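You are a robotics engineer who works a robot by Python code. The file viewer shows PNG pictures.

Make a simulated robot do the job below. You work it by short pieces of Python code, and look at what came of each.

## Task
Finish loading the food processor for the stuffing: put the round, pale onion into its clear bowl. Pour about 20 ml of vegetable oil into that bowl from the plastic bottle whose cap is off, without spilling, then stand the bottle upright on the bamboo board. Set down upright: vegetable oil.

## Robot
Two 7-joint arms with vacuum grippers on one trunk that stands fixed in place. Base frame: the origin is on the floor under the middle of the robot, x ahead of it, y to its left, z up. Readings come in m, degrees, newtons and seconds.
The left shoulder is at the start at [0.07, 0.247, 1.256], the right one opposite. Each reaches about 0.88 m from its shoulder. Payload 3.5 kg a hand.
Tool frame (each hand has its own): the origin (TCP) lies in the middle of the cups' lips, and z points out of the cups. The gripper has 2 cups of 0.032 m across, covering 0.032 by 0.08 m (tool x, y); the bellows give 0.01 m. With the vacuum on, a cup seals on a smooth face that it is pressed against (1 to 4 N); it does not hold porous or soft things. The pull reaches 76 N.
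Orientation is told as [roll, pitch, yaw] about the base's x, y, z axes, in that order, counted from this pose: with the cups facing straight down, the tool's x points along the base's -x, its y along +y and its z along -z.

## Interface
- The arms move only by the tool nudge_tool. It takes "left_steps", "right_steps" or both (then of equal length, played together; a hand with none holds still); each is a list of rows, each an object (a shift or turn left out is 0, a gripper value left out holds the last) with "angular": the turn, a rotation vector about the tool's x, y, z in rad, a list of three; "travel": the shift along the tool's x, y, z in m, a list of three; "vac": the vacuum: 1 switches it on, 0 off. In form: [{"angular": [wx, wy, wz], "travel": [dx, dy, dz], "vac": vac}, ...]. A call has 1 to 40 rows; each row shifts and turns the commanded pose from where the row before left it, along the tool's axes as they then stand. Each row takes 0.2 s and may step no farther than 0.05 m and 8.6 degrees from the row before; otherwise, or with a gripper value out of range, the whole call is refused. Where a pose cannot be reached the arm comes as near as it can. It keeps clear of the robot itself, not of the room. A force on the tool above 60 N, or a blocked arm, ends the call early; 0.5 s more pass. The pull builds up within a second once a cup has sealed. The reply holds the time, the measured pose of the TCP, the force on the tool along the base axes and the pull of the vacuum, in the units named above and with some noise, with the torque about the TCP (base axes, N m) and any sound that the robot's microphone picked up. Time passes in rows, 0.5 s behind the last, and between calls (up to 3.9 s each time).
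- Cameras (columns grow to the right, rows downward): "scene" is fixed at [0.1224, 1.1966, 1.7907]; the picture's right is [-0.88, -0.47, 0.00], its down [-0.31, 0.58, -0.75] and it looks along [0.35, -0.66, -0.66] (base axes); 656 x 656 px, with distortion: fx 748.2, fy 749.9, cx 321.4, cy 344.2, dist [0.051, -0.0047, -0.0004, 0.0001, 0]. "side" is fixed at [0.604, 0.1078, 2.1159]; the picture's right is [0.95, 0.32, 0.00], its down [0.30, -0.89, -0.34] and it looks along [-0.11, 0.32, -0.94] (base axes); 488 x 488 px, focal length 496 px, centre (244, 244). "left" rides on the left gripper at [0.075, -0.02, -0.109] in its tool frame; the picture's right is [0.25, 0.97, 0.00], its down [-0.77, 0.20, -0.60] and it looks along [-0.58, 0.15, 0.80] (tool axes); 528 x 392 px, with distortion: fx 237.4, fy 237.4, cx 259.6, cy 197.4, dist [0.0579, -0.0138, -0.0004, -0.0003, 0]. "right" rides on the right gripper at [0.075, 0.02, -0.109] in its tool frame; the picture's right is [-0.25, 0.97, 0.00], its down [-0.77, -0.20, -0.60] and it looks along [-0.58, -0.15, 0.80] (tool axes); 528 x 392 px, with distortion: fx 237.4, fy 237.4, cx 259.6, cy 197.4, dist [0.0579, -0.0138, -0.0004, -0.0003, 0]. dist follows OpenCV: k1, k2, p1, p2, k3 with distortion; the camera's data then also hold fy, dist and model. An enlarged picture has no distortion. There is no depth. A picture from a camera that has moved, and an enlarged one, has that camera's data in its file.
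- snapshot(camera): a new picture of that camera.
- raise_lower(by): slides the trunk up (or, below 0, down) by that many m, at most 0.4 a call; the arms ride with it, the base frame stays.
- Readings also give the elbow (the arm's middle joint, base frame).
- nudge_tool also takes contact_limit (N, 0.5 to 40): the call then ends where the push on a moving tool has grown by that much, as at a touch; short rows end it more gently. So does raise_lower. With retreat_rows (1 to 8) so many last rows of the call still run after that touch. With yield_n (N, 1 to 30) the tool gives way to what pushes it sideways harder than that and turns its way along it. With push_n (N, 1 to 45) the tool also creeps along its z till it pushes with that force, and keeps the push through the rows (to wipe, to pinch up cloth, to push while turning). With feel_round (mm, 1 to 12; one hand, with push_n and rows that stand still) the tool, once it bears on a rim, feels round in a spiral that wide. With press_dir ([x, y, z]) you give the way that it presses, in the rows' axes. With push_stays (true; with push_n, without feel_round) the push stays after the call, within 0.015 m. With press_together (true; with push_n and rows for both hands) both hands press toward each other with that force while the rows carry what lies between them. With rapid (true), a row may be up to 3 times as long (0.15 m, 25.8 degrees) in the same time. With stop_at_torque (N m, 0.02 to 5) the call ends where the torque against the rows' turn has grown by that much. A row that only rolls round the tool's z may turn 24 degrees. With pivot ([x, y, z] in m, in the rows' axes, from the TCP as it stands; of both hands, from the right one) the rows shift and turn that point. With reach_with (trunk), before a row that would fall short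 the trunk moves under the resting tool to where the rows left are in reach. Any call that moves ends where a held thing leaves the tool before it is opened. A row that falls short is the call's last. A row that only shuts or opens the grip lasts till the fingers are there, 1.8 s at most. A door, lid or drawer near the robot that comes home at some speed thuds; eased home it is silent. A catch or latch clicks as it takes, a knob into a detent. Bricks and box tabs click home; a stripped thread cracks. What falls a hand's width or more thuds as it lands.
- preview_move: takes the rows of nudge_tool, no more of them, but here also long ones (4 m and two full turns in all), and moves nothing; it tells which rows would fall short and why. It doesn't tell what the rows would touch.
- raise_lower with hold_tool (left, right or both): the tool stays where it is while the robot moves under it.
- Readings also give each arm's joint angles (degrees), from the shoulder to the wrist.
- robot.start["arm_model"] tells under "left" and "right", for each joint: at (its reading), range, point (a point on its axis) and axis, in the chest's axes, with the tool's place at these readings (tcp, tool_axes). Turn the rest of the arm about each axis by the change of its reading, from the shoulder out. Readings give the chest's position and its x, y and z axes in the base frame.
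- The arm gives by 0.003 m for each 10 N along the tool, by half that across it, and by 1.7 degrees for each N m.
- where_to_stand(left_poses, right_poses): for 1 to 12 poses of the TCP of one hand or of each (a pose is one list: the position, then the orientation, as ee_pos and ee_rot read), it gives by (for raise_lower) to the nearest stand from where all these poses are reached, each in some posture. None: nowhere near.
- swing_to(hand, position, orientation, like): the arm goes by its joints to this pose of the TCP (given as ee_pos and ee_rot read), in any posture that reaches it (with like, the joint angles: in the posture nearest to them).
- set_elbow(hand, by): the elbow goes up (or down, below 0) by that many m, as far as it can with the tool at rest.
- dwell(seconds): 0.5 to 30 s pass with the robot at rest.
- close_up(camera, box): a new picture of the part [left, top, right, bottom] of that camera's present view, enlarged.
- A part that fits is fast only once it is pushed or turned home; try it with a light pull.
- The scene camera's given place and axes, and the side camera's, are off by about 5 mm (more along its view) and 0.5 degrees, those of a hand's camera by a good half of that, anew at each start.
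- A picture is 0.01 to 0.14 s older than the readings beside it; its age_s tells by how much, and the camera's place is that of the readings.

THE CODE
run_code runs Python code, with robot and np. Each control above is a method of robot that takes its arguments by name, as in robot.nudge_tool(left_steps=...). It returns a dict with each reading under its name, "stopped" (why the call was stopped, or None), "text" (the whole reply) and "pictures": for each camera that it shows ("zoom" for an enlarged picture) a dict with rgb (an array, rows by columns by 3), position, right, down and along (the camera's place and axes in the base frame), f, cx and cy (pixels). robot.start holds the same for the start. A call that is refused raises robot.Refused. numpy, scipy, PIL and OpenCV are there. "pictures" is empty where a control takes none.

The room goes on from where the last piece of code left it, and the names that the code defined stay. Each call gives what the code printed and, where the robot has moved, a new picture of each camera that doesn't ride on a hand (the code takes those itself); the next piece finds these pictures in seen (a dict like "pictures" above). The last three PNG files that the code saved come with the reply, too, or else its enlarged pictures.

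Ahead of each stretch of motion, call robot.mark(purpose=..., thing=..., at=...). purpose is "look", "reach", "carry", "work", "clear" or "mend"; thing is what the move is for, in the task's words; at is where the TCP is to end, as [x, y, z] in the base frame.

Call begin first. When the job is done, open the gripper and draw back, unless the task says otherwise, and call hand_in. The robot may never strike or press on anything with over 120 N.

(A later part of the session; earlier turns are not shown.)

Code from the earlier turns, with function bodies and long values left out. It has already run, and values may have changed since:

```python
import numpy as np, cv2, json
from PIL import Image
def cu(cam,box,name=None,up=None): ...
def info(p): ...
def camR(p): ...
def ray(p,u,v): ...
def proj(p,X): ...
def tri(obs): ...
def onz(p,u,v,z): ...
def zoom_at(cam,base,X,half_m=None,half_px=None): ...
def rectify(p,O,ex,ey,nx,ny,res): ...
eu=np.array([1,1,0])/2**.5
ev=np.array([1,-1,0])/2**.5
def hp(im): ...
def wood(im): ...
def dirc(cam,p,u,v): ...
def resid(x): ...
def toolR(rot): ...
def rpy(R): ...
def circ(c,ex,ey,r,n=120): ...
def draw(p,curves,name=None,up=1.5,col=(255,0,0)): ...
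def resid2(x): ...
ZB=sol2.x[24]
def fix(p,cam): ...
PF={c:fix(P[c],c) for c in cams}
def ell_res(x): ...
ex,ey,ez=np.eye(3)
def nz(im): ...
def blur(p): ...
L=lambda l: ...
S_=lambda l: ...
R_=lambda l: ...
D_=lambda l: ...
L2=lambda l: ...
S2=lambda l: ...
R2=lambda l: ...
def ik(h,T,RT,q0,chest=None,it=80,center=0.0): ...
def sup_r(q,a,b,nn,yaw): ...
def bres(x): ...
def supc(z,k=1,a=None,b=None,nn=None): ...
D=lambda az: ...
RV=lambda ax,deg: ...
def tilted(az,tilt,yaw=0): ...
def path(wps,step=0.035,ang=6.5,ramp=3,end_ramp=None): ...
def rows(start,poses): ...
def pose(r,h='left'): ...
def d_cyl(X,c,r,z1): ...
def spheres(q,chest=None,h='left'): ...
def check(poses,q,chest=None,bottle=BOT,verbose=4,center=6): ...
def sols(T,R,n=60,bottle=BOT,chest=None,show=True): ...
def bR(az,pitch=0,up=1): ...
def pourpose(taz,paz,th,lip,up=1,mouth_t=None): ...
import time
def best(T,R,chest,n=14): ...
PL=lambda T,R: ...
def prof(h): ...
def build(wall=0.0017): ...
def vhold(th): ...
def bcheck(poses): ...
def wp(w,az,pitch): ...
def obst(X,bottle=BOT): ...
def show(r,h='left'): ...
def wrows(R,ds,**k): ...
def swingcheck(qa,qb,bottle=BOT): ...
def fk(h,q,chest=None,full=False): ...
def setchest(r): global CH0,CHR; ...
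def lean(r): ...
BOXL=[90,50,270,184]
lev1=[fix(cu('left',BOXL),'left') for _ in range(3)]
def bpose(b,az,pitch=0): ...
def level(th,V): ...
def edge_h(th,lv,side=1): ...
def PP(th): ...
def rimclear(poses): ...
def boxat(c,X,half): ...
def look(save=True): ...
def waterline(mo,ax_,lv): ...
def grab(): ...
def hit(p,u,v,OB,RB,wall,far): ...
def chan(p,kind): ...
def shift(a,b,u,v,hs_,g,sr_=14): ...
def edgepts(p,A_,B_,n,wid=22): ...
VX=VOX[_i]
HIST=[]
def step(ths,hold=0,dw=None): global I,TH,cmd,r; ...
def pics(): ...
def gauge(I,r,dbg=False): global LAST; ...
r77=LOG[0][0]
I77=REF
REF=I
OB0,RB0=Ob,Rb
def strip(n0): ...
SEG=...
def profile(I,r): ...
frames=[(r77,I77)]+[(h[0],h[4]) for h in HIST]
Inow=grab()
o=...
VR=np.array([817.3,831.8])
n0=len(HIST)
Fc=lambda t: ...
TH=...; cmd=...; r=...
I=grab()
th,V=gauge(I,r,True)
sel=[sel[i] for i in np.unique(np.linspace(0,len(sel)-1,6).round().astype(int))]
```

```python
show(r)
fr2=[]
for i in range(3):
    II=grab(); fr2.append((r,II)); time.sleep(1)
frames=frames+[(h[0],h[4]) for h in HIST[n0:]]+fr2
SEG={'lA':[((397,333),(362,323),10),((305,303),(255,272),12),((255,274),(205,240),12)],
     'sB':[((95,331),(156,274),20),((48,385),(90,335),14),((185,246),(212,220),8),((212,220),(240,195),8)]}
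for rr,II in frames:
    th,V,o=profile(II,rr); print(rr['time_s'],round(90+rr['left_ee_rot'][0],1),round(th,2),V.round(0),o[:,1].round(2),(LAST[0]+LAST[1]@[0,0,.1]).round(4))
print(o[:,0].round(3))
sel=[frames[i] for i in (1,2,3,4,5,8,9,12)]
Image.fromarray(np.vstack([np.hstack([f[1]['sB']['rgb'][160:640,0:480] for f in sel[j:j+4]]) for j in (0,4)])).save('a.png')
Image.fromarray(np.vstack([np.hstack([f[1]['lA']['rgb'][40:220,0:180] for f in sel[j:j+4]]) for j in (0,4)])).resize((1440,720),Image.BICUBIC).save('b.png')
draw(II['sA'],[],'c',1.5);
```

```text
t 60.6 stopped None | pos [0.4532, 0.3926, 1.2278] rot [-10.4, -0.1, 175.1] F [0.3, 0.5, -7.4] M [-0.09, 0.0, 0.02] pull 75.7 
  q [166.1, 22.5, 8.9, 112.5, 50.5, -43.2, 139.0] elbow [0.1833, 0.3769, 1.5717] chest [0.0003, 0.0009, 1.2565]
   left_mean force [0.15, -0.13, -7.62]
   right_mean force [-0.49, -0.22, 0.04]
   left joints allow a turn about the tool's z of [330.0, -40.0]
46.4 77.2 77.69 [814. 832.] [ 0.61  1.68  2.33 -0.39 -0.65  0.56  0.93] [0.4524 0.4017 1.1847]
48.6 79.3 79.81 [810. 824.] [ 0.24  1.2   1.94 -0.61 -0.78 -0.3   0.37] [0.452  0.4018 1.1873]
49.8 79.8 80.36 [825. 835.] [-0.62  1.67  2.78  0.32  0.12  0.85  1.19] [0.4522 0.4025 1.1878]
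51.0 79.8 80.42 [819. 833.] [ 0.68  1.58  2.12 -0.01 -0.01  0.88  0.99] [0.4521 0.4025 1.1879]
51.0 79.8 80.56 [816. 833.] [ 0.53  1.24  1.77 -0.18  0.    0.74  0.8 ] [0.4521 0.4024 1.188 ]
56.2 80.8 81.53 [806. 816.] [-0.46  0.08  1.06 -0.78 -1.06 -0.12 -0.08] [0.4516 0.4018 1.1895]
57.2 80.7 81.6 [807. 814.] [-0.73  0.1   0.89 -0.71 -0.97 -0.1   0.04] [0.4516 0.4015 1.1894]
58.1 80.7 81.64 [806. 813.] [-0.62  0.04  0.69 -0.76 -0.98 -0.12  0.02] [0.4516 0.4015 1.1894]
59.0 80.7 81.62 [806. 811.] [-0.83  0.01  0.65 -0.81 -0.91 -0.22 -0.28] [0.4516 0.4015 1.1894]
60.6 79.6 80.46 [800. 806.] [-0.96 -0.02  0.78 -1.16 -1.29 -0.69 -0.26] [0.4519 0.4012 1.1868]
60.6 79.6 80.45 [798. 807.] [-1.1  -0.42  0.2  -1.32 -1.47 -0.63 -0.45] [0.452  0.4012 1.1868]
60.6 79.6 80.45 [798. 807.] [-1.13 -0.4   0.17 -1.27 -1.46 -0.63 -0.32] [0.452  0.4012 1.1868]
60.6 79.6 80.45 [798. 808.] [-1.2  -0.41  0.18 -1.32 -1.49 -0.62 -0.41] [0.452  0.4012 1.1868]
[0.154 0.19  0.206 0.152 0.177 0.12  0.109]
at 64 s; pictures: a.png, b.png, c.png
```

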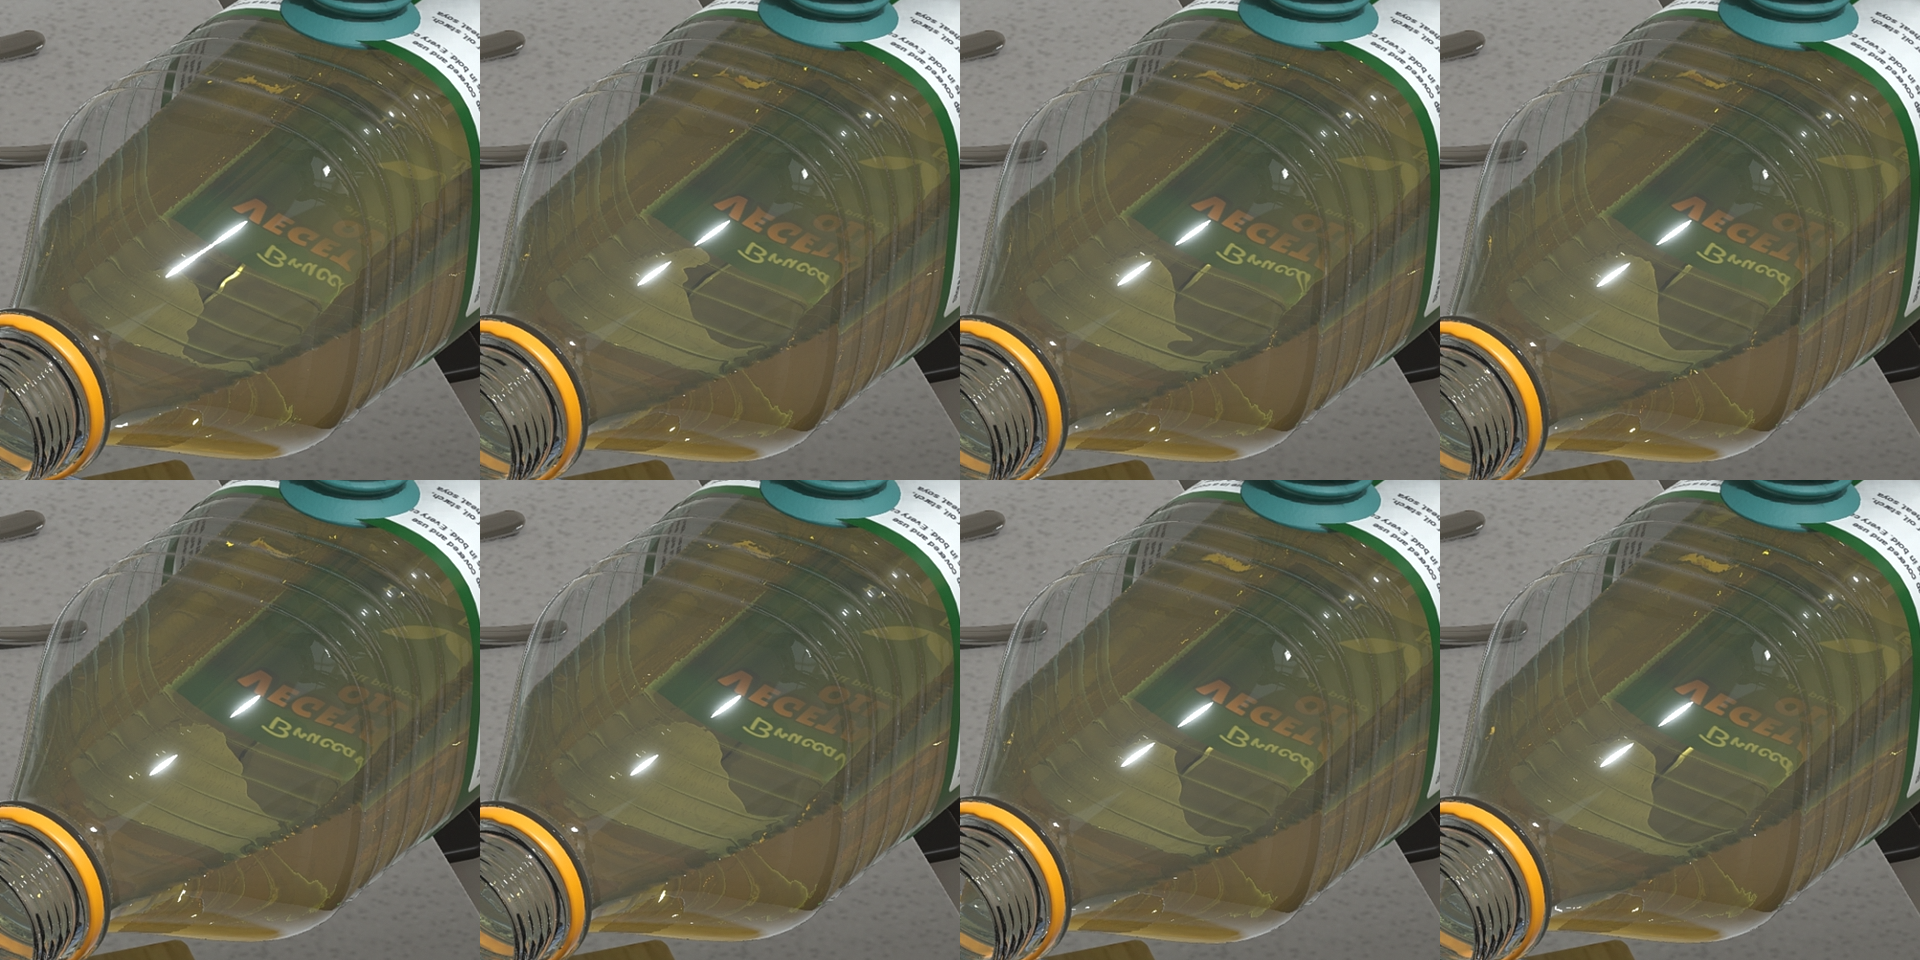

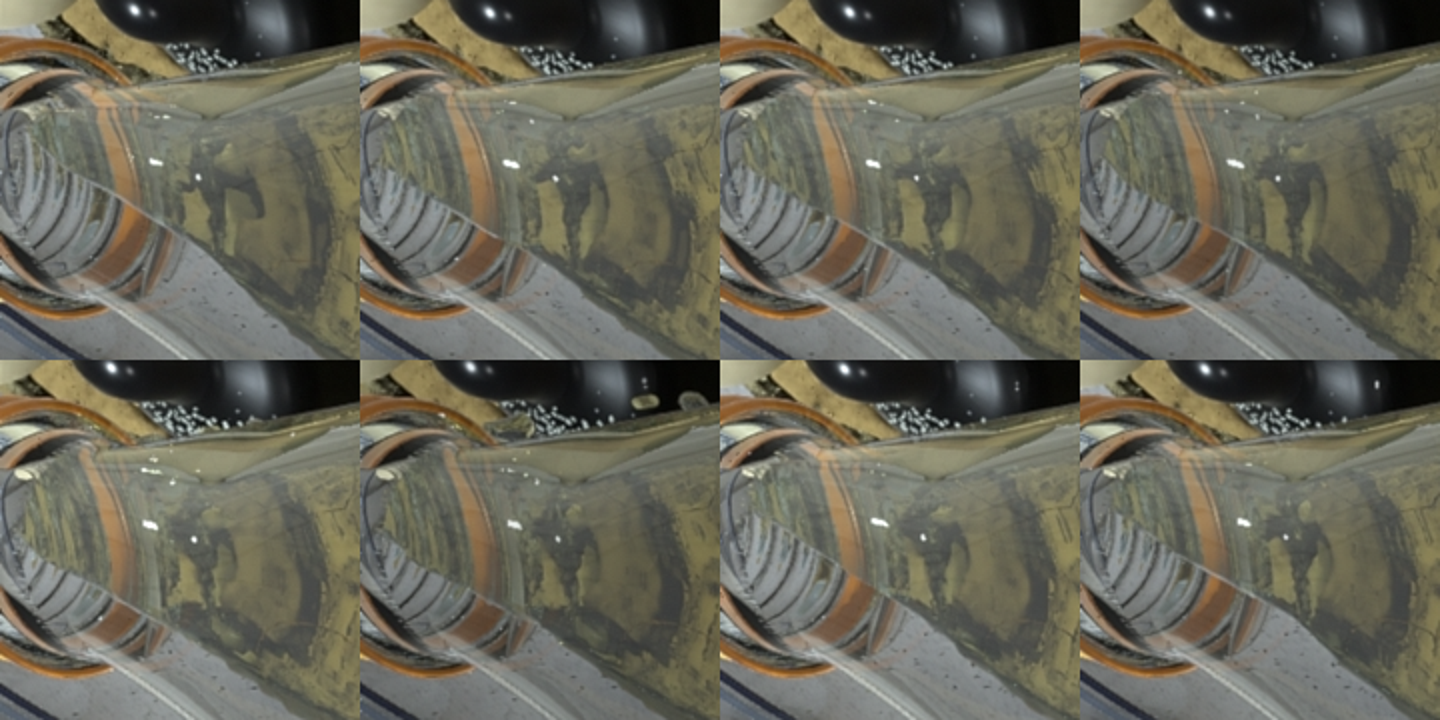

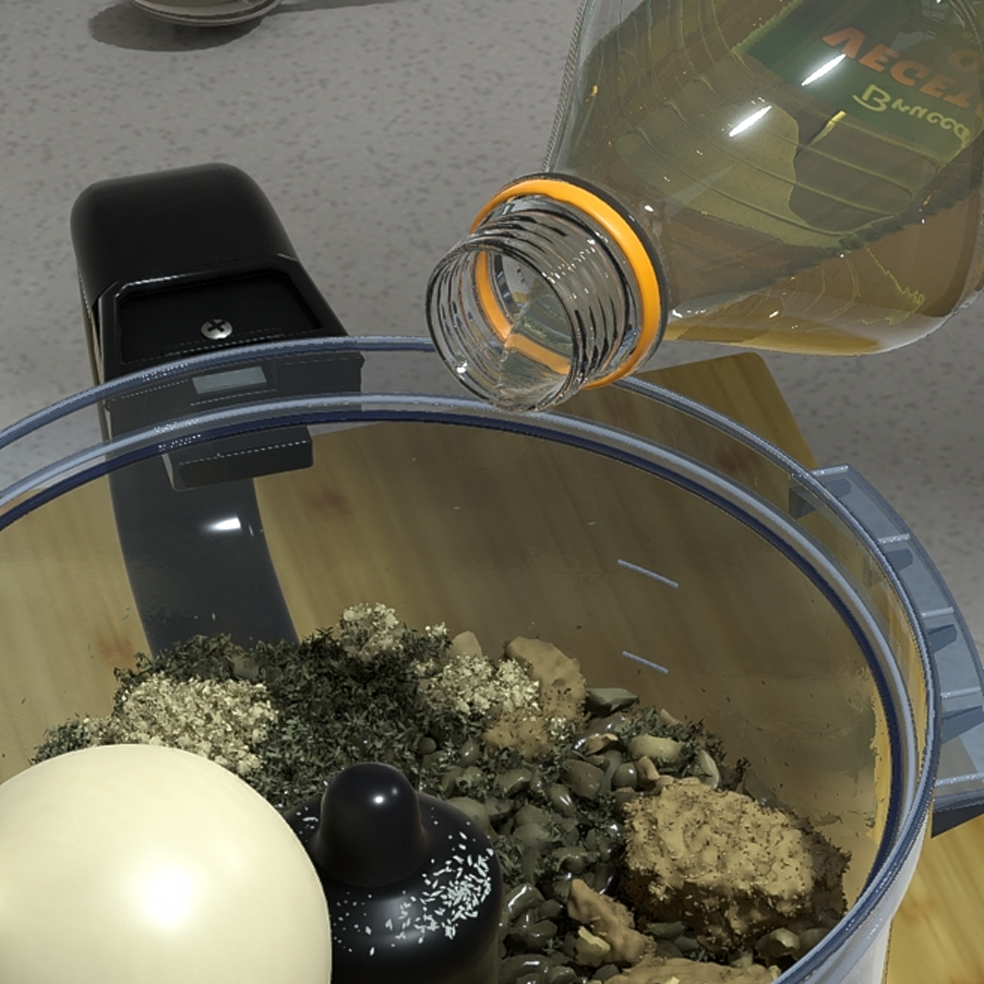

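```python
def zsurf(V):
    Ob,Rb,_=LAST; return (Ob[2]+np.sort(VX@Rb[2])[int(V.mean()*500)]-1.19)*1000
def line(rr,II):
    th,V=gauge(II,rr); print(rr['time_s'],'tilt',round(th,2),'V',V.round(1),V.mean().round(1),'zsurf',round(zsurf(V),2),'c',(LAST[0]+LAST[1]@[0,0,.1]).round(4),'head',round(zsurf(V)+1190-1000*(LAST[0]+LAST[1]@[0.0135,0,.273])[2],2)); return th,V
for f_ in frames[:11]: line(*f_)
robot.mark(purpose='look',thing='oil level in the bottle',at=(cmd[0]+[0,0,0.004]).tolist())
for dz in (0.0012,0.0013,0.0013):
    nx_=(cmd[0]+[0,0,dz],cmd[1]); r=robot.nudge_tool(left_steps=rows(cmd,[nx_])+[{}]*2); cmd=nx_
    I=grab(); frames.append((r,I)); line(r,I)
```

```text
46.4 tilt 77.69 V [813.8 831.8] 822.8 zsurf 13.03 c [0.4524 0.4017 1.1847] head -5.39
48.6 tilt 79.81 V [809.8 824.3] 817.0 zsurf 14.47 c [0.452  0.4018 1.1873] head -0.11
49.8 tilt 80.36 V [824.8 834.6] 829.7 zsurf 15.56 c [0.4522 0.4025 1.1878] head 2.07
51.0 tilt 80.42 V [819.2 833.3] 826.2 zsurf 15.46 c [0.4521 0.4025 1.1879] head 2.04
51.0 tilt 80.56 V [816.2 832.7] 824.4 zsurf 15.34 c [0.4521 0.4024 1.188 ] head 2.31
56.2 tilt 81.53 V [805.7 816.2] 811.0 zsurf 15.77 c [0.4516 0.4018 1.1895] head 4.13
57.2 tilt 81.6 V [806.9 814.1] 810.5 zsurf 15.65 c [0.4516 0.4015 1.1894] head 4.28
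58.1 tilt 81.64 V [806.5 812.7] 809.6 zsurf 15.55 c [0.4516 0.4015 1.1894] head 4.33
59.0 tilt 81.62 V [805.7 811.3] 808.5 zsurf 15.5 c [0.4516 0.4015 1.1894] head 4.24
60.6 tilt 80.46 V [800.1 806.4] 803.2 zsurf 12.93 c [0.4519 0.4012 1.1868] head 0.81
60.6 tilt 80.45 V [797.7 807.4] 802.5 zsurf 12.94 c [0.452  0.4012 1.1868] head 0.74
64.8 tilt 80.56 V [793.1 800.4] 796.7 zsurf 14.19 c [0.4517 0.401  1.1884] head 0.71
66.0 tilt 79.97 V [788.6 801.4] 795.0 zsurf 15.49 c [0.4522 0.4018 1.1896] head -0.98
67.1 tilt 80.01 V [796.5 816.2] 806.4 zsurf 17.64 c [0.4518 0.4017 1.1911] head -0.22
at 67 s; pictures: scene, side, 267_zoom.png, 268_zoom.png, 269_zoom.png
```

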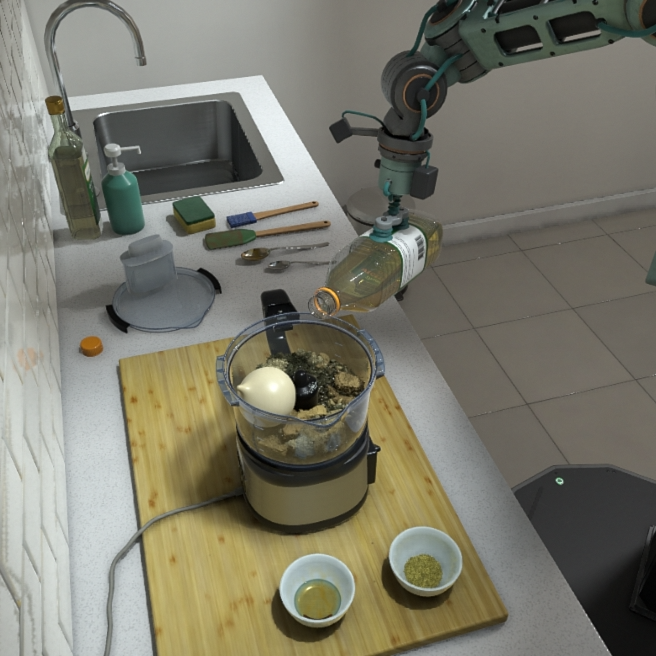

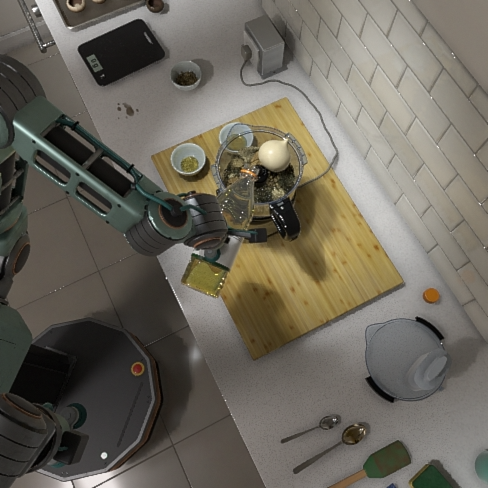

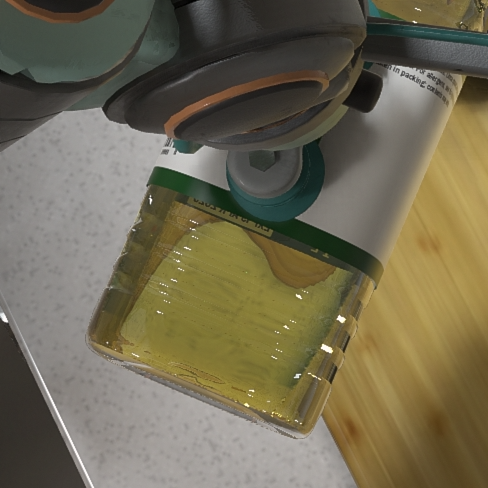

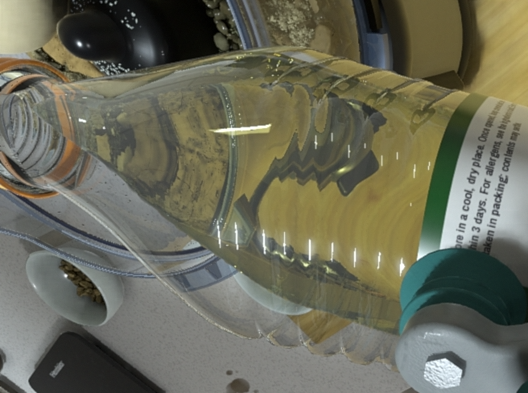

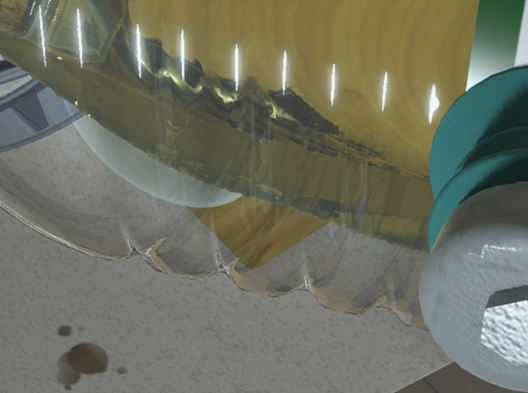

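```python
setchest(r)
SB=0.68*eu+0.162*ev; print(SB)
plans={}
for az in (-10,0,10):
    E_=bpose(SB+[0,0,1.029+0.018],az,-3)
    wps=[cmd,(PP(70)[0]+[0,0,0.006],PP(70)[1]),(np.array([0.462,0.378,1.228]),bR(75,56,-1)),(np.array([0.51,0.358,1.205]),bR(40,32,-1)),(np.array([0.548,0.36,1.13]),bR(az+10,7,-1)),E_]
    p=path(wps,step=0.02,ang=4.6,ramp=3,end_ramp=4); plans[az]=p; print(az,len(p))
    q=check(p+[bpose(SB+[0,0,1.028],az,0)],r['left_joint angles'],None,None,verbose=0); print(q.round(0)); bcheck(p); print(rimclear(p[:10]))
    Ef=bpose(SB+[0,0,1.026],az,0)
    print(robot.preview_move(left_steps=rows(cmd,p[-38:]+[Ef,(Ef[0]-0.06*Ef[1][:,2]+[0,0,0.03],Ef[1])]))['text'])
```

```text
[0.5954 0.3663 0.    ]
-10 34
{'bowl': (0.068, 'wrist', 33), 'handle': (0.084, 'body', 34), 'panel': (0.036, 'wrist', 34), 'counter': (0.031, 'fore', 34)}
[ 86.  69.  35. 115. -66.  23. -25.]
bottle {'bowl': (0.013, 0), 'handle': (0.047, 0), 'panel': (0.137, 18), 'counter': (0.018, 33)}
[0.017, 0.019, 0.022, 0.028, 0.034, 0.04, 0.046, 0.052, 0.058, 0.063]
every row is in reach
0 32
{'bowl': (0.095, 'body', 32), 'handle': (0.094, 'cup', 31), 'panel': (0.08, 'wrist', 32), 'counter': (0.044, 'wrist', 32)}
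[109.  10.  -6. 121.  41. 107. 132.]
bottle {'bowl': (0.013, 0), 'handle': (0.047, 0), 'panel': (0.136, 18), 'counter': (0.018, 31)}
[0.017, 0.019, 0.022, 0.028, 0.034, 0.04, 0.046, 0.052, 0.058, 0.063]
left hand would fall short: row 34 (row 34: joint 6 at its end (1 is at the shoulder); short by 0.006 m and 0.0 degrees; another posture of the arm reaches the last pose; with reach_with the robot looks for a place from which the rows are in reach)
10 30
{'bowl': (0.105, 'fore', 27), 'handle': (0.095, 'cup', 23), 'panel': (0.109, 'body', 30), 'counter': (0.044, 'wrist', 30)}
[108.  30.  18. 122.  54. 104. 116.]
bottle {'bowl': (0.013, 0), 'handle': (0.047, 0), 'panel': (0.135, 19), 'counter': (0.018, 29)}
[0.017, 0.02, 0.022, 0.029, 0.035, 0.04, 0.046, 0.052, 0.058, 0.064]
left hand would fall short: row 23, 24, 25, 26, 27, 28, 29, 30, 31, 32 (row 23: joint 5, 7 at its end (1 is at the shoulder); short by 0.008 m and 2.0 degrees; another posture of the arm reaches the last pose; with reach_with the robot looks for a place from which the rows are in reach)
at 72 s; pictures: scene, side
```

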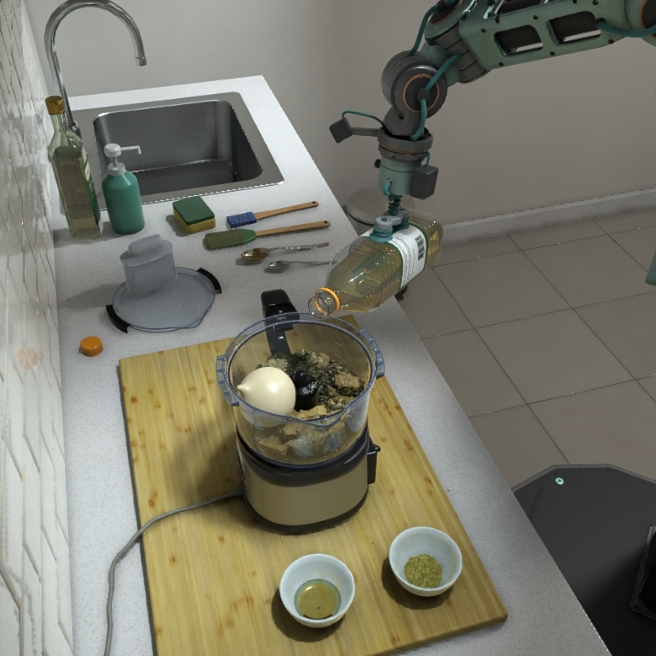

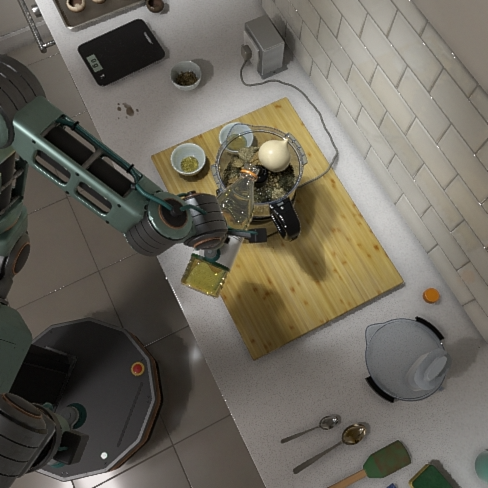

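```python
SB=0.675*eu+0.167*ev; az=-10; print(SB)
E_=bpose(SB+[0,0,1.029+0.018],az,-3)
wps=[cmd,(PP(70)[0]+[0,0,0.006],PP(70)[1]),(np.array([0.465,0.382,1.229]),bR(73,57,-1)),(np.array([0.51,0.37,1.214]),bR(36,40,-1)),(np.array([0.549,0.365,1.155]),bR(0,17,-1)),E_]
p=path(wps,step=0.018,ang=4.4,ramp=3,end_ramp=4); print(len(p))
check(p+[bpose(SB+[0,0,1.028],az,0)],r['left_joint angles'],None,None,verbose=3); bcheck(p)
Ef=bpose(SB+[0,0,1.026],az,0)
pv=robot.preview_move(left_steps=rows(cmd,p+[Ef,(Ef[0]-0.06*Ef[1][:,2]+[0,0,0.03],Ef[1])])); print(pv['text'])
wc=[]
for i in (len(p)-10,len(p)-7,len(p)-4,len(p)-1):
    for q in sols(*p[i],40,None,None,False):
        X,r_,nm=spheres(q); ob=obst(X,None); wc.append(min((ob[k]-r_).min() for k in ('bowl','panel','handle')))
print(np.round(wc,3))
if 'fall short' not in pv['text'] and min(wc)>0.02:
    robot.mark(purpose='carry',thing='vegetable oil bottle to the bamboo board',at=bpose(SB+[0,0,1.029],az,0)[0].tolist())
    r=robot.nudge_tool(left_steps=rows(cmd,p)); show(r); cmd=p[-1]; print(cmd[0],rpy(cmd[1]),lean(r))
    lev2=fix(cu('left',BOXL),'left'); r_lev2=r
    Image.fromarray(np.hstack([lev1[0]['rgb'],lev2['rgb']])).resize((1584,590),Image.BICUBIC).save('a.png')
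    zb2=fix(zoom_at('scene',PF['scene'],SB+[0,0,1.085],half_px=88),'scene'); draw(zb2,[circ(SB+[0,0,ZB+0.018+0.273],ex,ey,0.0152)],'b',1.5)
    zb2s=fix(zoom_at('side',PF['side'],SB+[0,0,1.085],half_px=50),'side'); draw(zb2s,[circ(SB+[0,0,ZB+0.018+0.273],ex,ey,0.0152)],'c',2)
```

```text
[0.5954 0.3592 0.    ]
36
0 [0.453 0.392 1.231] [166.  22.  10. 113.  52. -43. 139.] err 0.0 elbow [0.18 0.38 1.57]
3 [0.453 0.386 1.227] [164.  18.  13. 116.  56. -37. 142.] err 0.0 elbow [0.19 0.35 1.58]
6 [0.462 0.383 1.229] [163.  14.  15. 119.  58. -28. 139.] err 0.0 elbow [0.2  0.33 1.58]
9 [0.473 0.379 1.228] [163.  13.  17. 123.  58. -19. 134.] err 0.0 elbow [0.2  0.32 1.58]
12 [0.488 0.375 1.224] [163.  14.  18. 127.  57.  -7. 128.] err 0.0 elbow [0.2  0.33 1.58]
15 [0.504 0.371 1.217] [162.  18.  18. 130.  55.   6. 121.] err 0.0 elbow [0.2  0.35 1.57]
18 [0.517 0.369 1.209] [162.  24.  18. 134.  52.  20. 111.] err 0.0 elbow [0.2  0.38 1.56]
21 [0.53  0.367 1.196] [160.  34.  16. 136.  45.  35.  95.] err 0.0 elbow [0.2  0.44 1.53]
24 [0.542 0.366 1.177] [157.  53.  15. 136.  31.  47.  62.] err 0.0 elbow [0.18 0.53 1.45]
27 [0.55  0.365 1.148] [144.  78.  19. 134.  -2.  47.   9.] err 0.0 elbow [0.14 0.59 1.31]
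30 [0.554 0.365 1.097] [113.  74.  23. 128. -49.  35. -21.] err 0.0 elbow [0.18 0.59 1.27]
33 [0.555 0.366 1.055] [ 93.  68.  30. 119. -68.  26. -27.] err 0.0 elbow [0.22 0.57 1.24]
36 [0.555 0.366 1.028] [ 86.  68.  35. 116. -67.  24. -26.] err 0.0 elbow [0.22 0.57 1.22]
{'bowl': (0.073, 'fore', 34), 'handle': (0.089, 'body', 36), 'panel': (0.042, 'wrist', 36), 'counter': (0.03, 'fore', 36)}
bottle {'bowl': (0.013, 0), 'handle': (0.047, 0), 'panel': (0.135, 20), 'counter': (0.018, 35)}
every row is in reach
[0.1   0.1   0.1   0.1   0.1   0.1   0.1   0.1   0.1   0.1   0.084 0.075 0.08  0.081 0.061 0.058 0.049 0.052 0.054 0.055 0.056 0.048 0.048 0.041
 0.045 0.045 0.046 0.047]
t 83.4 stopped None | pos [0.5547, 0.3665, 1.0424] rot [-92.5, 0.2, 80.2] F [0.0, 0.4, -6.9] M [0.07, 0.37, -0.01] pull 76.0 
  q [91.2, 65.1, 27.3, 116.5, -73.3, 25.0, -26.5] elbow [0.2347, 0.5659, 1.2311] chest [0.0006, 0.001, 1.2564]
   left joints allow a turn about the tool's z of [140.0, -200.0]
[0.5551 0.3663 1.0449] [-93.   0.  80.] [-0.06  0.02  0.  ]
at 84 s; pictures: scene, side, a.png, b.png, c.png
```

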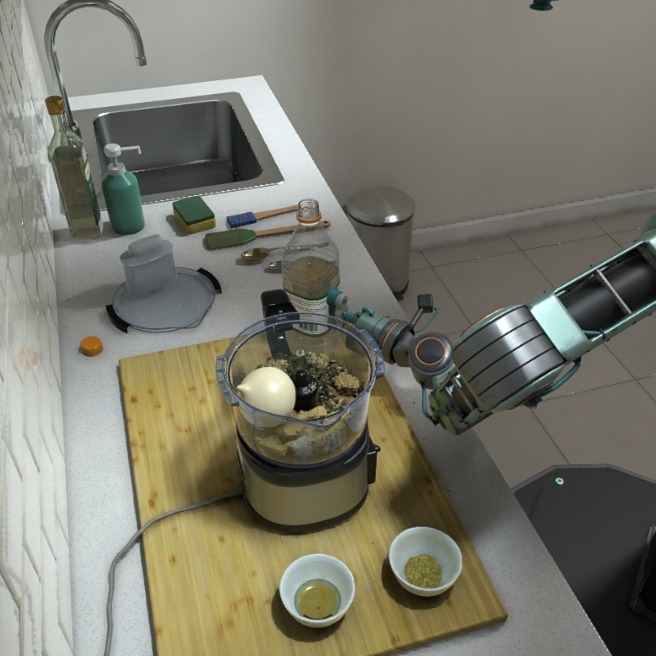

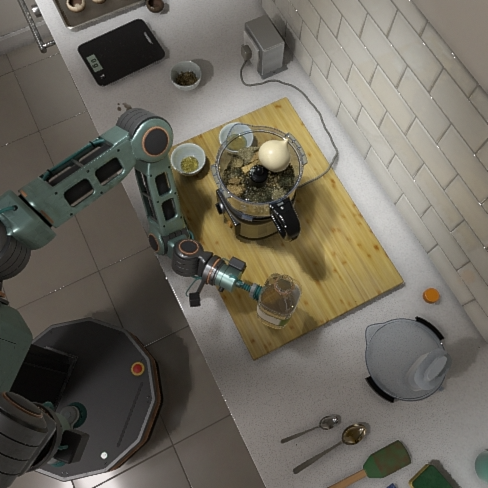

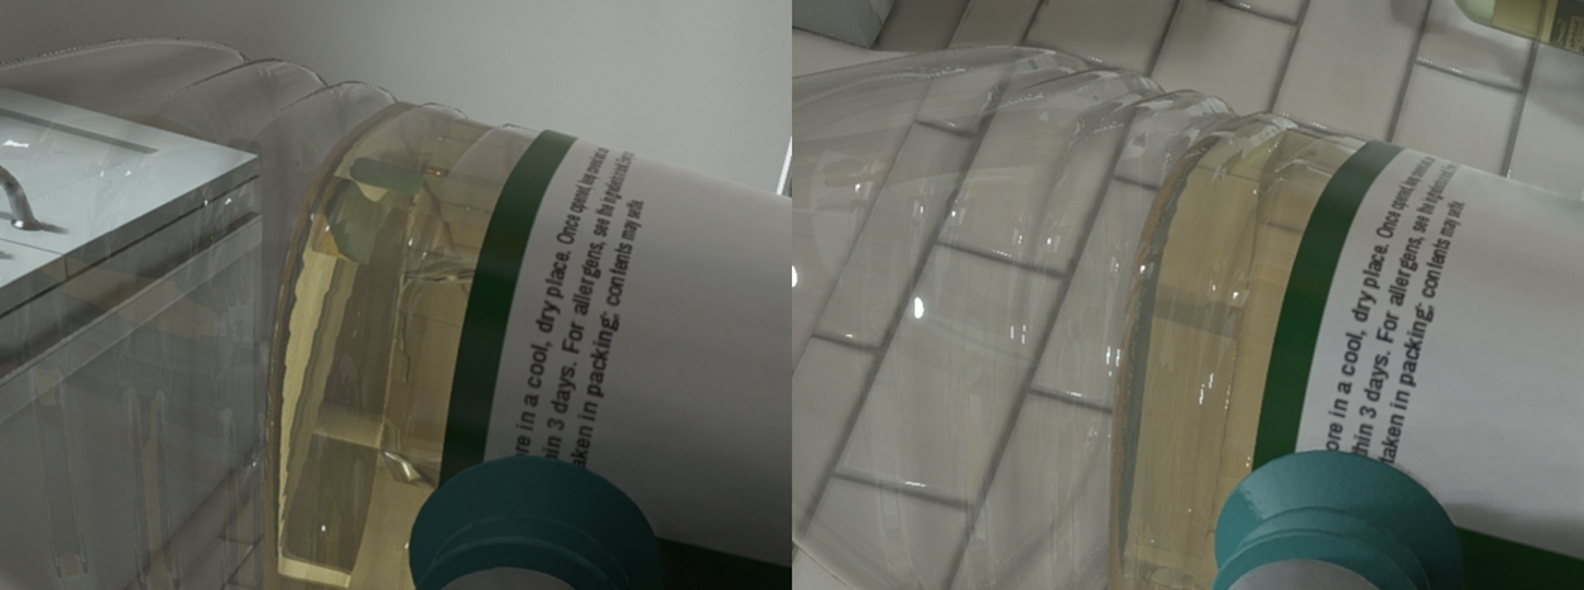

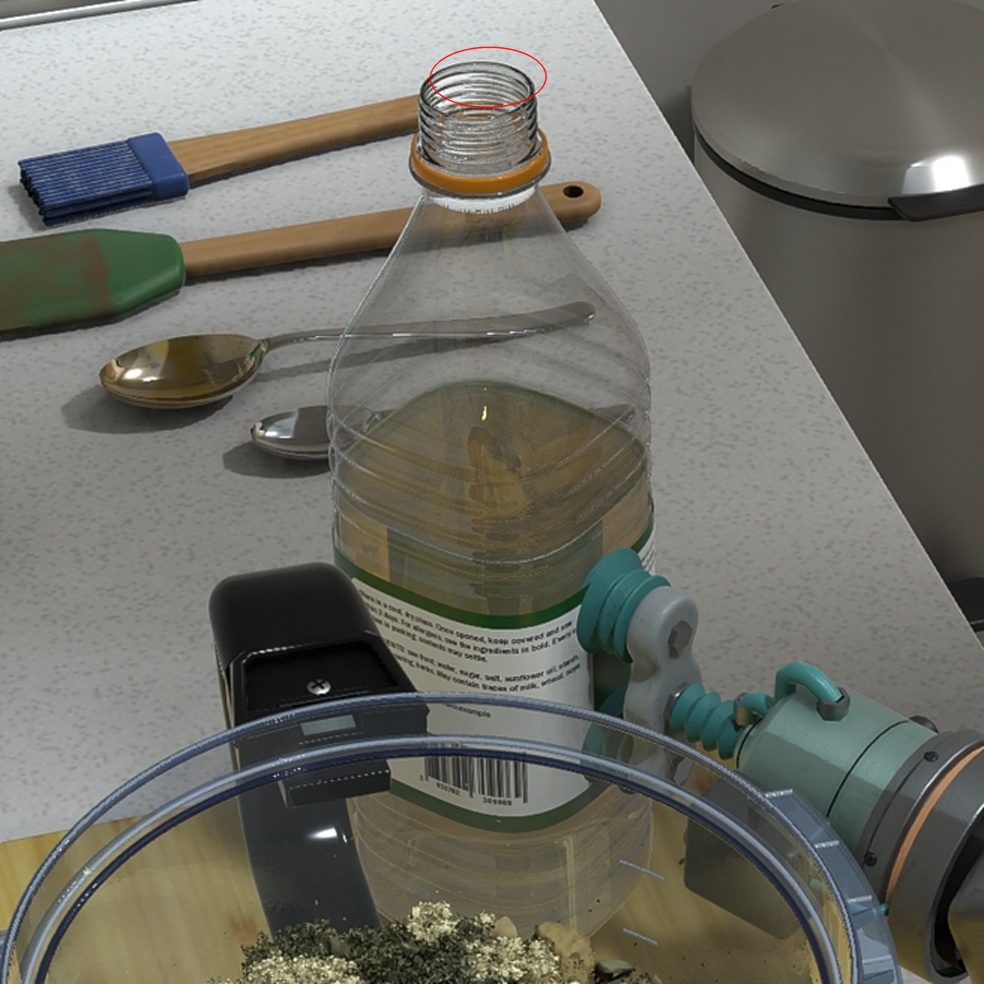

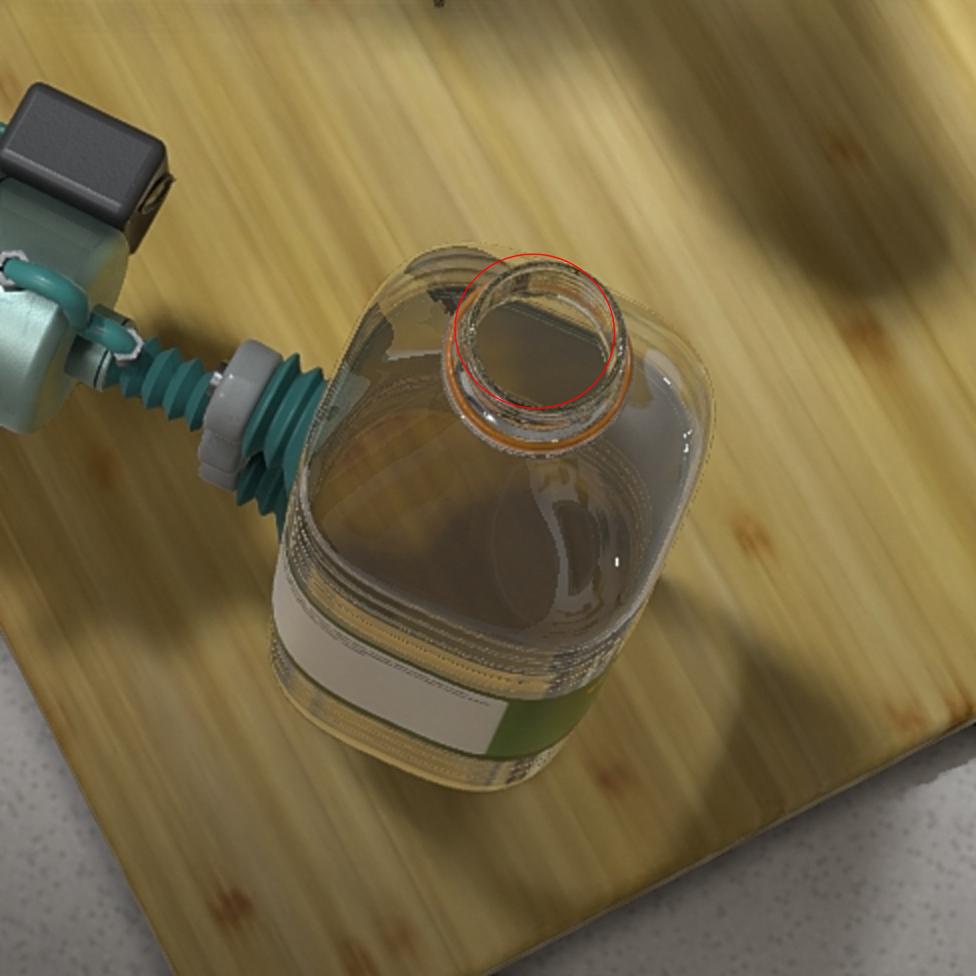

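```python
print(tri([(zb2,478/1.5,94/1.5),(zb2s,546/2,339/2)]))
T_=cmd[0]
p=[(np.array([T_[0],T_[1],z])+dx*D(az),bR(az,pt,-1)) for z,pt,dx in [(1.042,-3.2,0),(1.038,-3.3,0),(1.035,-3.2,0),(1.0328,-2.8,0),(1.031,-2.1,.0002),(1.0298,-1.3,.0004),(1.029,-0.5,.0006),(1.0285,0,.0008)]]
robot.mark(purpose='carry',thing='vegetable oil bottle to the bamboo board',at=p[-1][0].tolist())
r=robot.nudge_tool(left_steps=rows(cmd,p)+[{}]*3,contact_limit=14); show(r); cmd=p[-1]
lev3=fix(cu('left',BOXL),'left'); r_lev3=r
Image.fromarray(np.hstack([lev1[0]['rgb'],lev3['rgb']])).resize((1584,590),Image.BICUBIC).save('a.png')
zb2=fix(zoom_at('scene',PF['scene'],SB+[0,0,1.085],half_px=88),'scene'); draw(zb2,[circ(SB+[0,0,ZB+0.273],ex,ey,0.0152)],'b',1.5)
zr=fix(robot.snapshot(camera='right')['pictures']['right'],'right'); zr=fix(zoom_at('right',zr,SB+[0,0,1.06],half_px=75),'right'); draw(zr,[circ(SB+[0,0,ZB+0.273],ex,ey,0.0152)],'c',2);
```

```text
(array([0.598 , 0.3599, 1.2148]), [np.float64(0.2), np.float64(0.2)])
t 86.8 stopped None | pos [0.5559, 0.3655, 1.0314] rot [-91.8, -0.1, 80.3] F [0.6, -0.1, 3.8] M [-0.11, -0.39, 0.06] pull 75.4 
  q [84.2, 67.1, 36.2, 115.3, -69.3, 23.7, -27.0] elbow [0.2236, 0.569, 1.2156] chest [-0.0001, 0.0008, 1.2555]
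   left_mean force [0.93, 0.89, 4.11]
   right_mean force [0.04, -0.21, -0.17]
   left joints allow a turn about the tool's z of [150.0, -200.0]
at 87 s; pictures: scene, side, a.png, b.png, c.png
```

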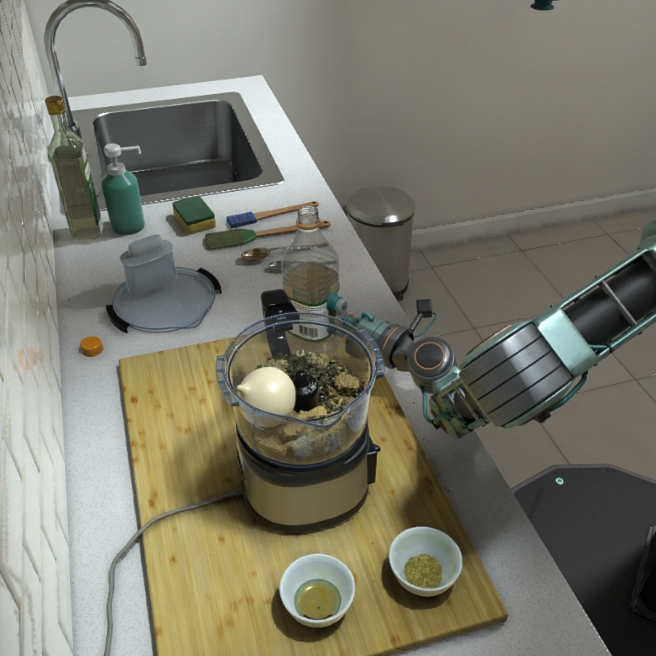

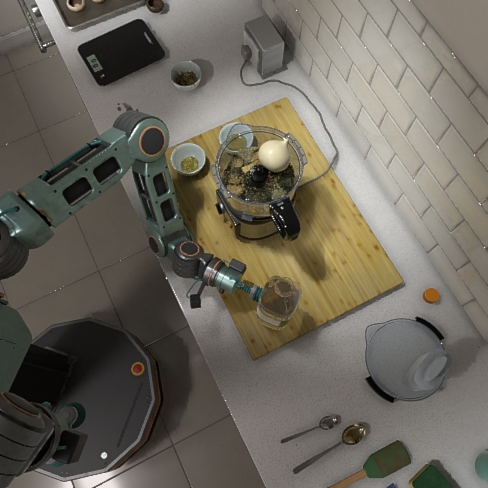

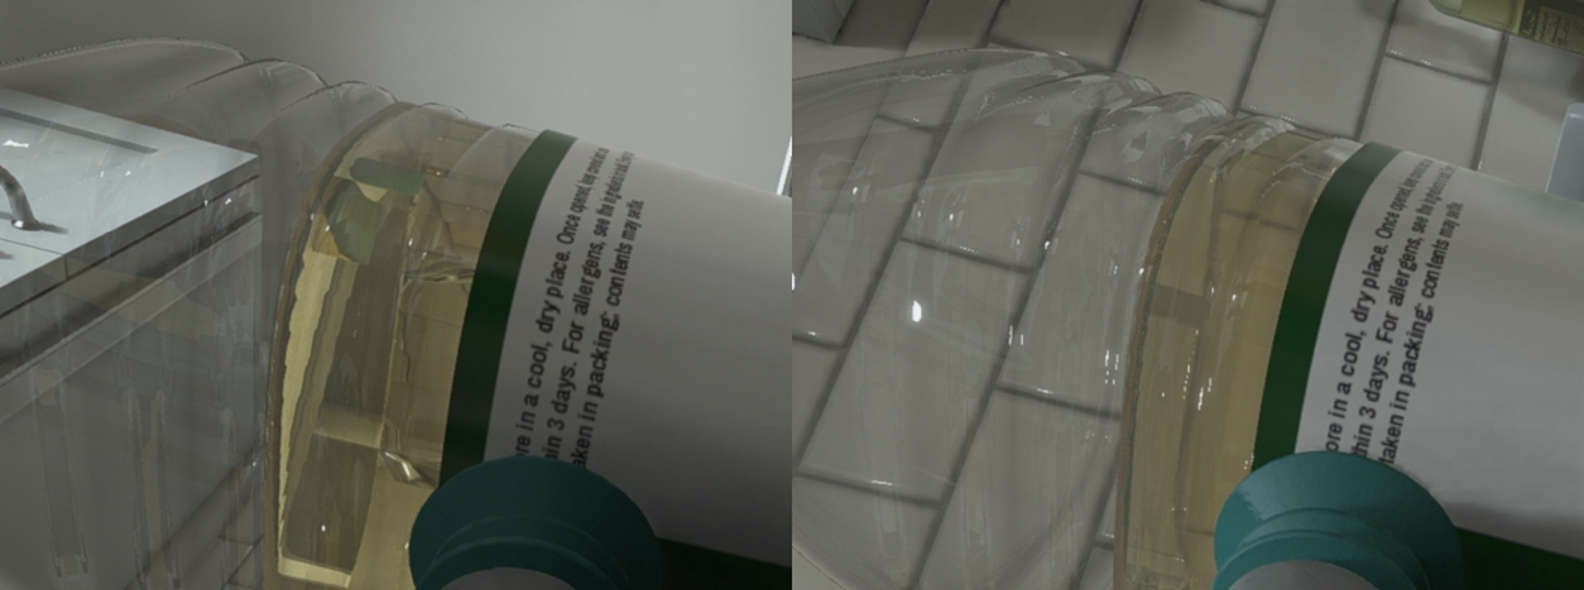

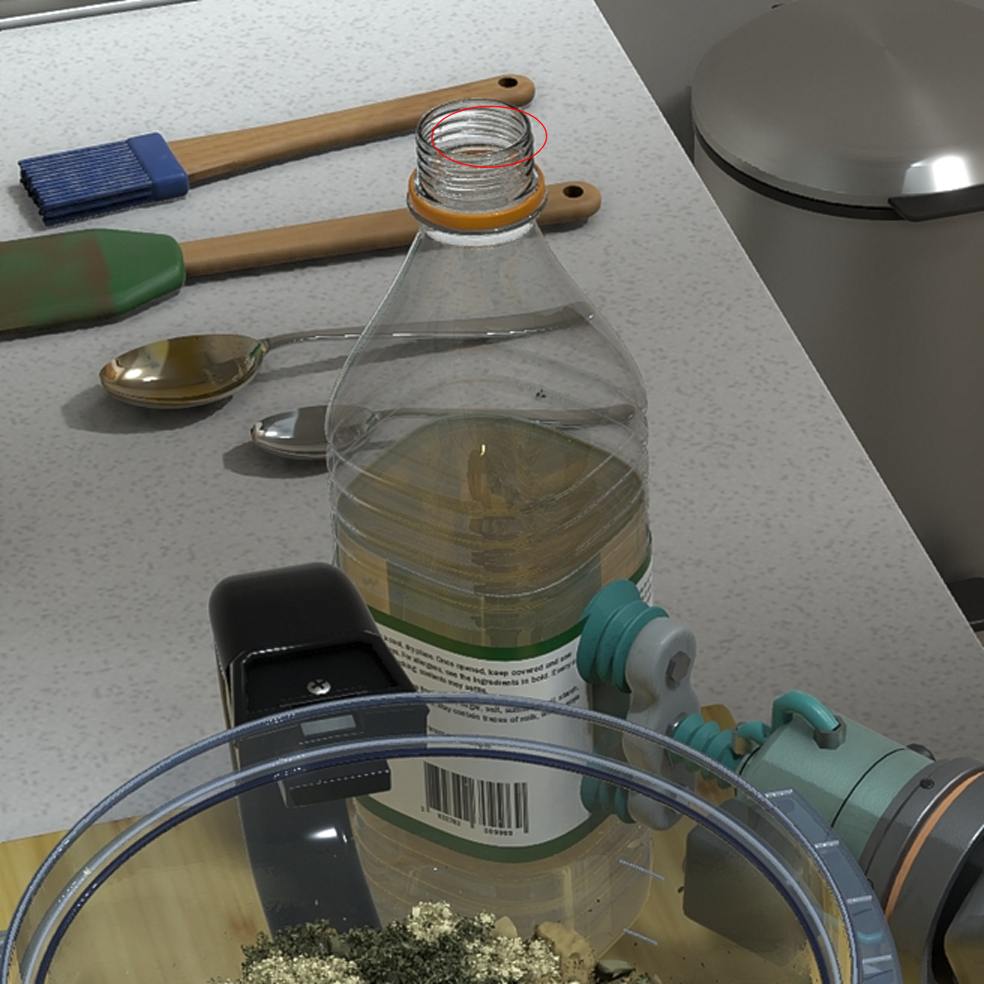

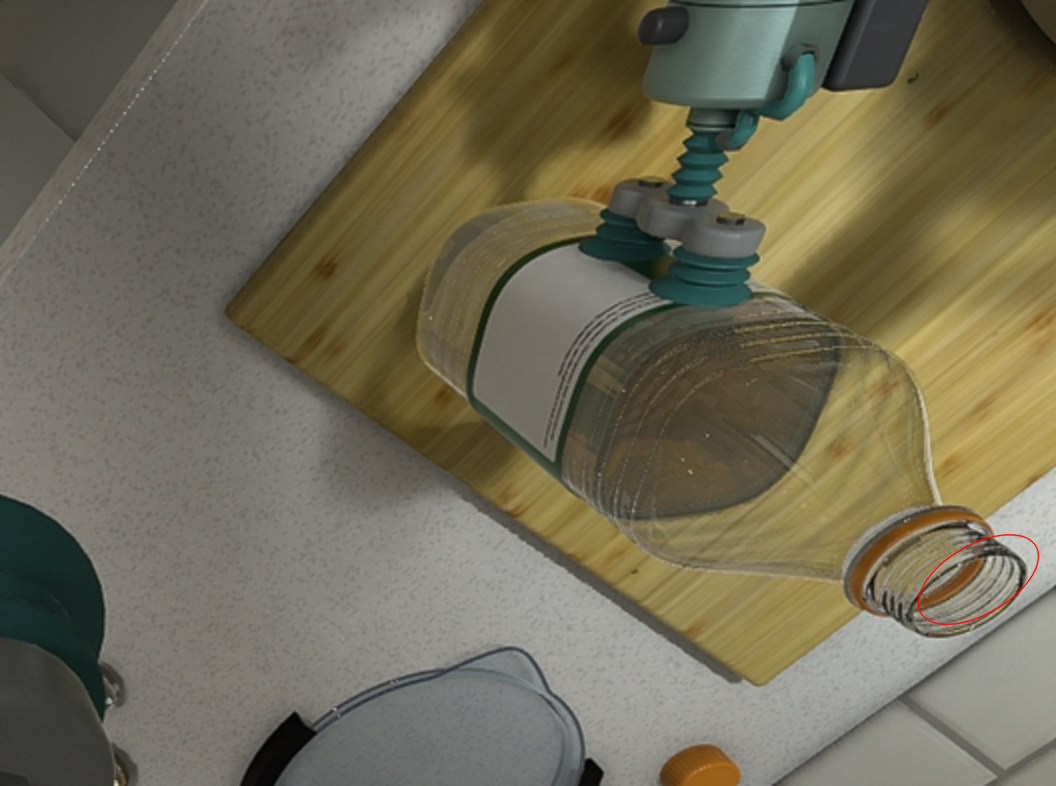

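```python
setchest(r)
c1=(cmd[0]+[0,0,0.0015],bR(az,-1.5,-1))
BOT2=np.array([0.598,0.359,ZB])
p=path([c1,(c1[0]-0.025*D(az)+[0,0,0.002],bR(az,0,-1)),(c1[0]-0.075*D(az)+[0,-0.02,0.035],bR(az-4,12,-1)),(c1[0]-0.11*D(az)+[0,-0.04,0.085],bR(az-6,28,-1))],step=0.022,ang=5,ramp=3)
check(p,r['left_joint angles'],None,BOT2,verbose=3)
rw=rows(cmd,[c1])+[{'vac':0}]*4+rows(c1,p)
pv=robot.preview_move(left_steps=rw); print(pv['text'])
if 'fall short' not in pv['text']:
    robot.mark(purpose='clear',thing='vegetable oil bottle',at=p[-1][0].tolist())
    r=robot.nudge_tool(left_steps=rw); show(r); cmd=p[-1]; print(lean(r))
    zb3=fix(zoom_at('scene',PF['scene'],SB+[0,0,1.085],half_px=88),'scene'); draw(zb3,[],'b',1.5)
    zb3s=fix(zoom_at('side',PF['side'],SB+[0,0,1.085],half_px=50),'side'); draw(zb3s,[],'c',2)
    hl=fix(robot.snapshot(camera='left')['pictures']['left'],'left')
    lev4=fix(zoom_at('left',hl,BOT2+[0,0,0.14],half_m=0.06),'left'); draw(lev4,[],'a',2)
```

```text
0 [0.551 0.367 1.03 ] [ 84.  69.  37. 116. -68.  23. -27.] err 0.0 elbow [0.21 0.57 1.21]
3 [0.509 0.368 1.041] [ 87.  79.  38. 127. -57.  22. -31.] err 0.0 elbow [0.15 0.59 1.23]
6 [0.47  0.355 1.078] [102.  98.  49. 139. -11.  27. -18.] err 0.0 elbow [0.05 0.6  1.23]
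8 [0.453 0.348 1.103] [ 92. 100.  76. 142.  16.  27.   2.] err 0.009 elbow [0.04 0.6  1.25]
9 [0.449 0.346 1.111] [ 77. 100.  94. 142.  20.  25.   7.] err 0.0135 elbow [0.04 0.6  1.26]
10 [0.448 0.345 1.115] [ 61. 100. 111. 142.  21.  24.  10.] err 0.0152 elbow [0.05 0.6  1.28]
{'bowl': (0.076, 'body', 1), 'handle': (0.091, 'body', 0), 'panel': (0.044, 'wrist', 0), 'counter': (0.026, 'fore', 0), 'bottle': (-0.006, 'cup', 0)}
left hand would fall short: row 15 (row 15: joint 4 at its end (1 is at the shoulder); short by 0.011 m and 2.0 degrees; the last pose is in reach with the trunk moved by 0.05 m; with reach_with the robot looks for a place from which the rows are in reach)
at 87 s; pictures: scene, side
```

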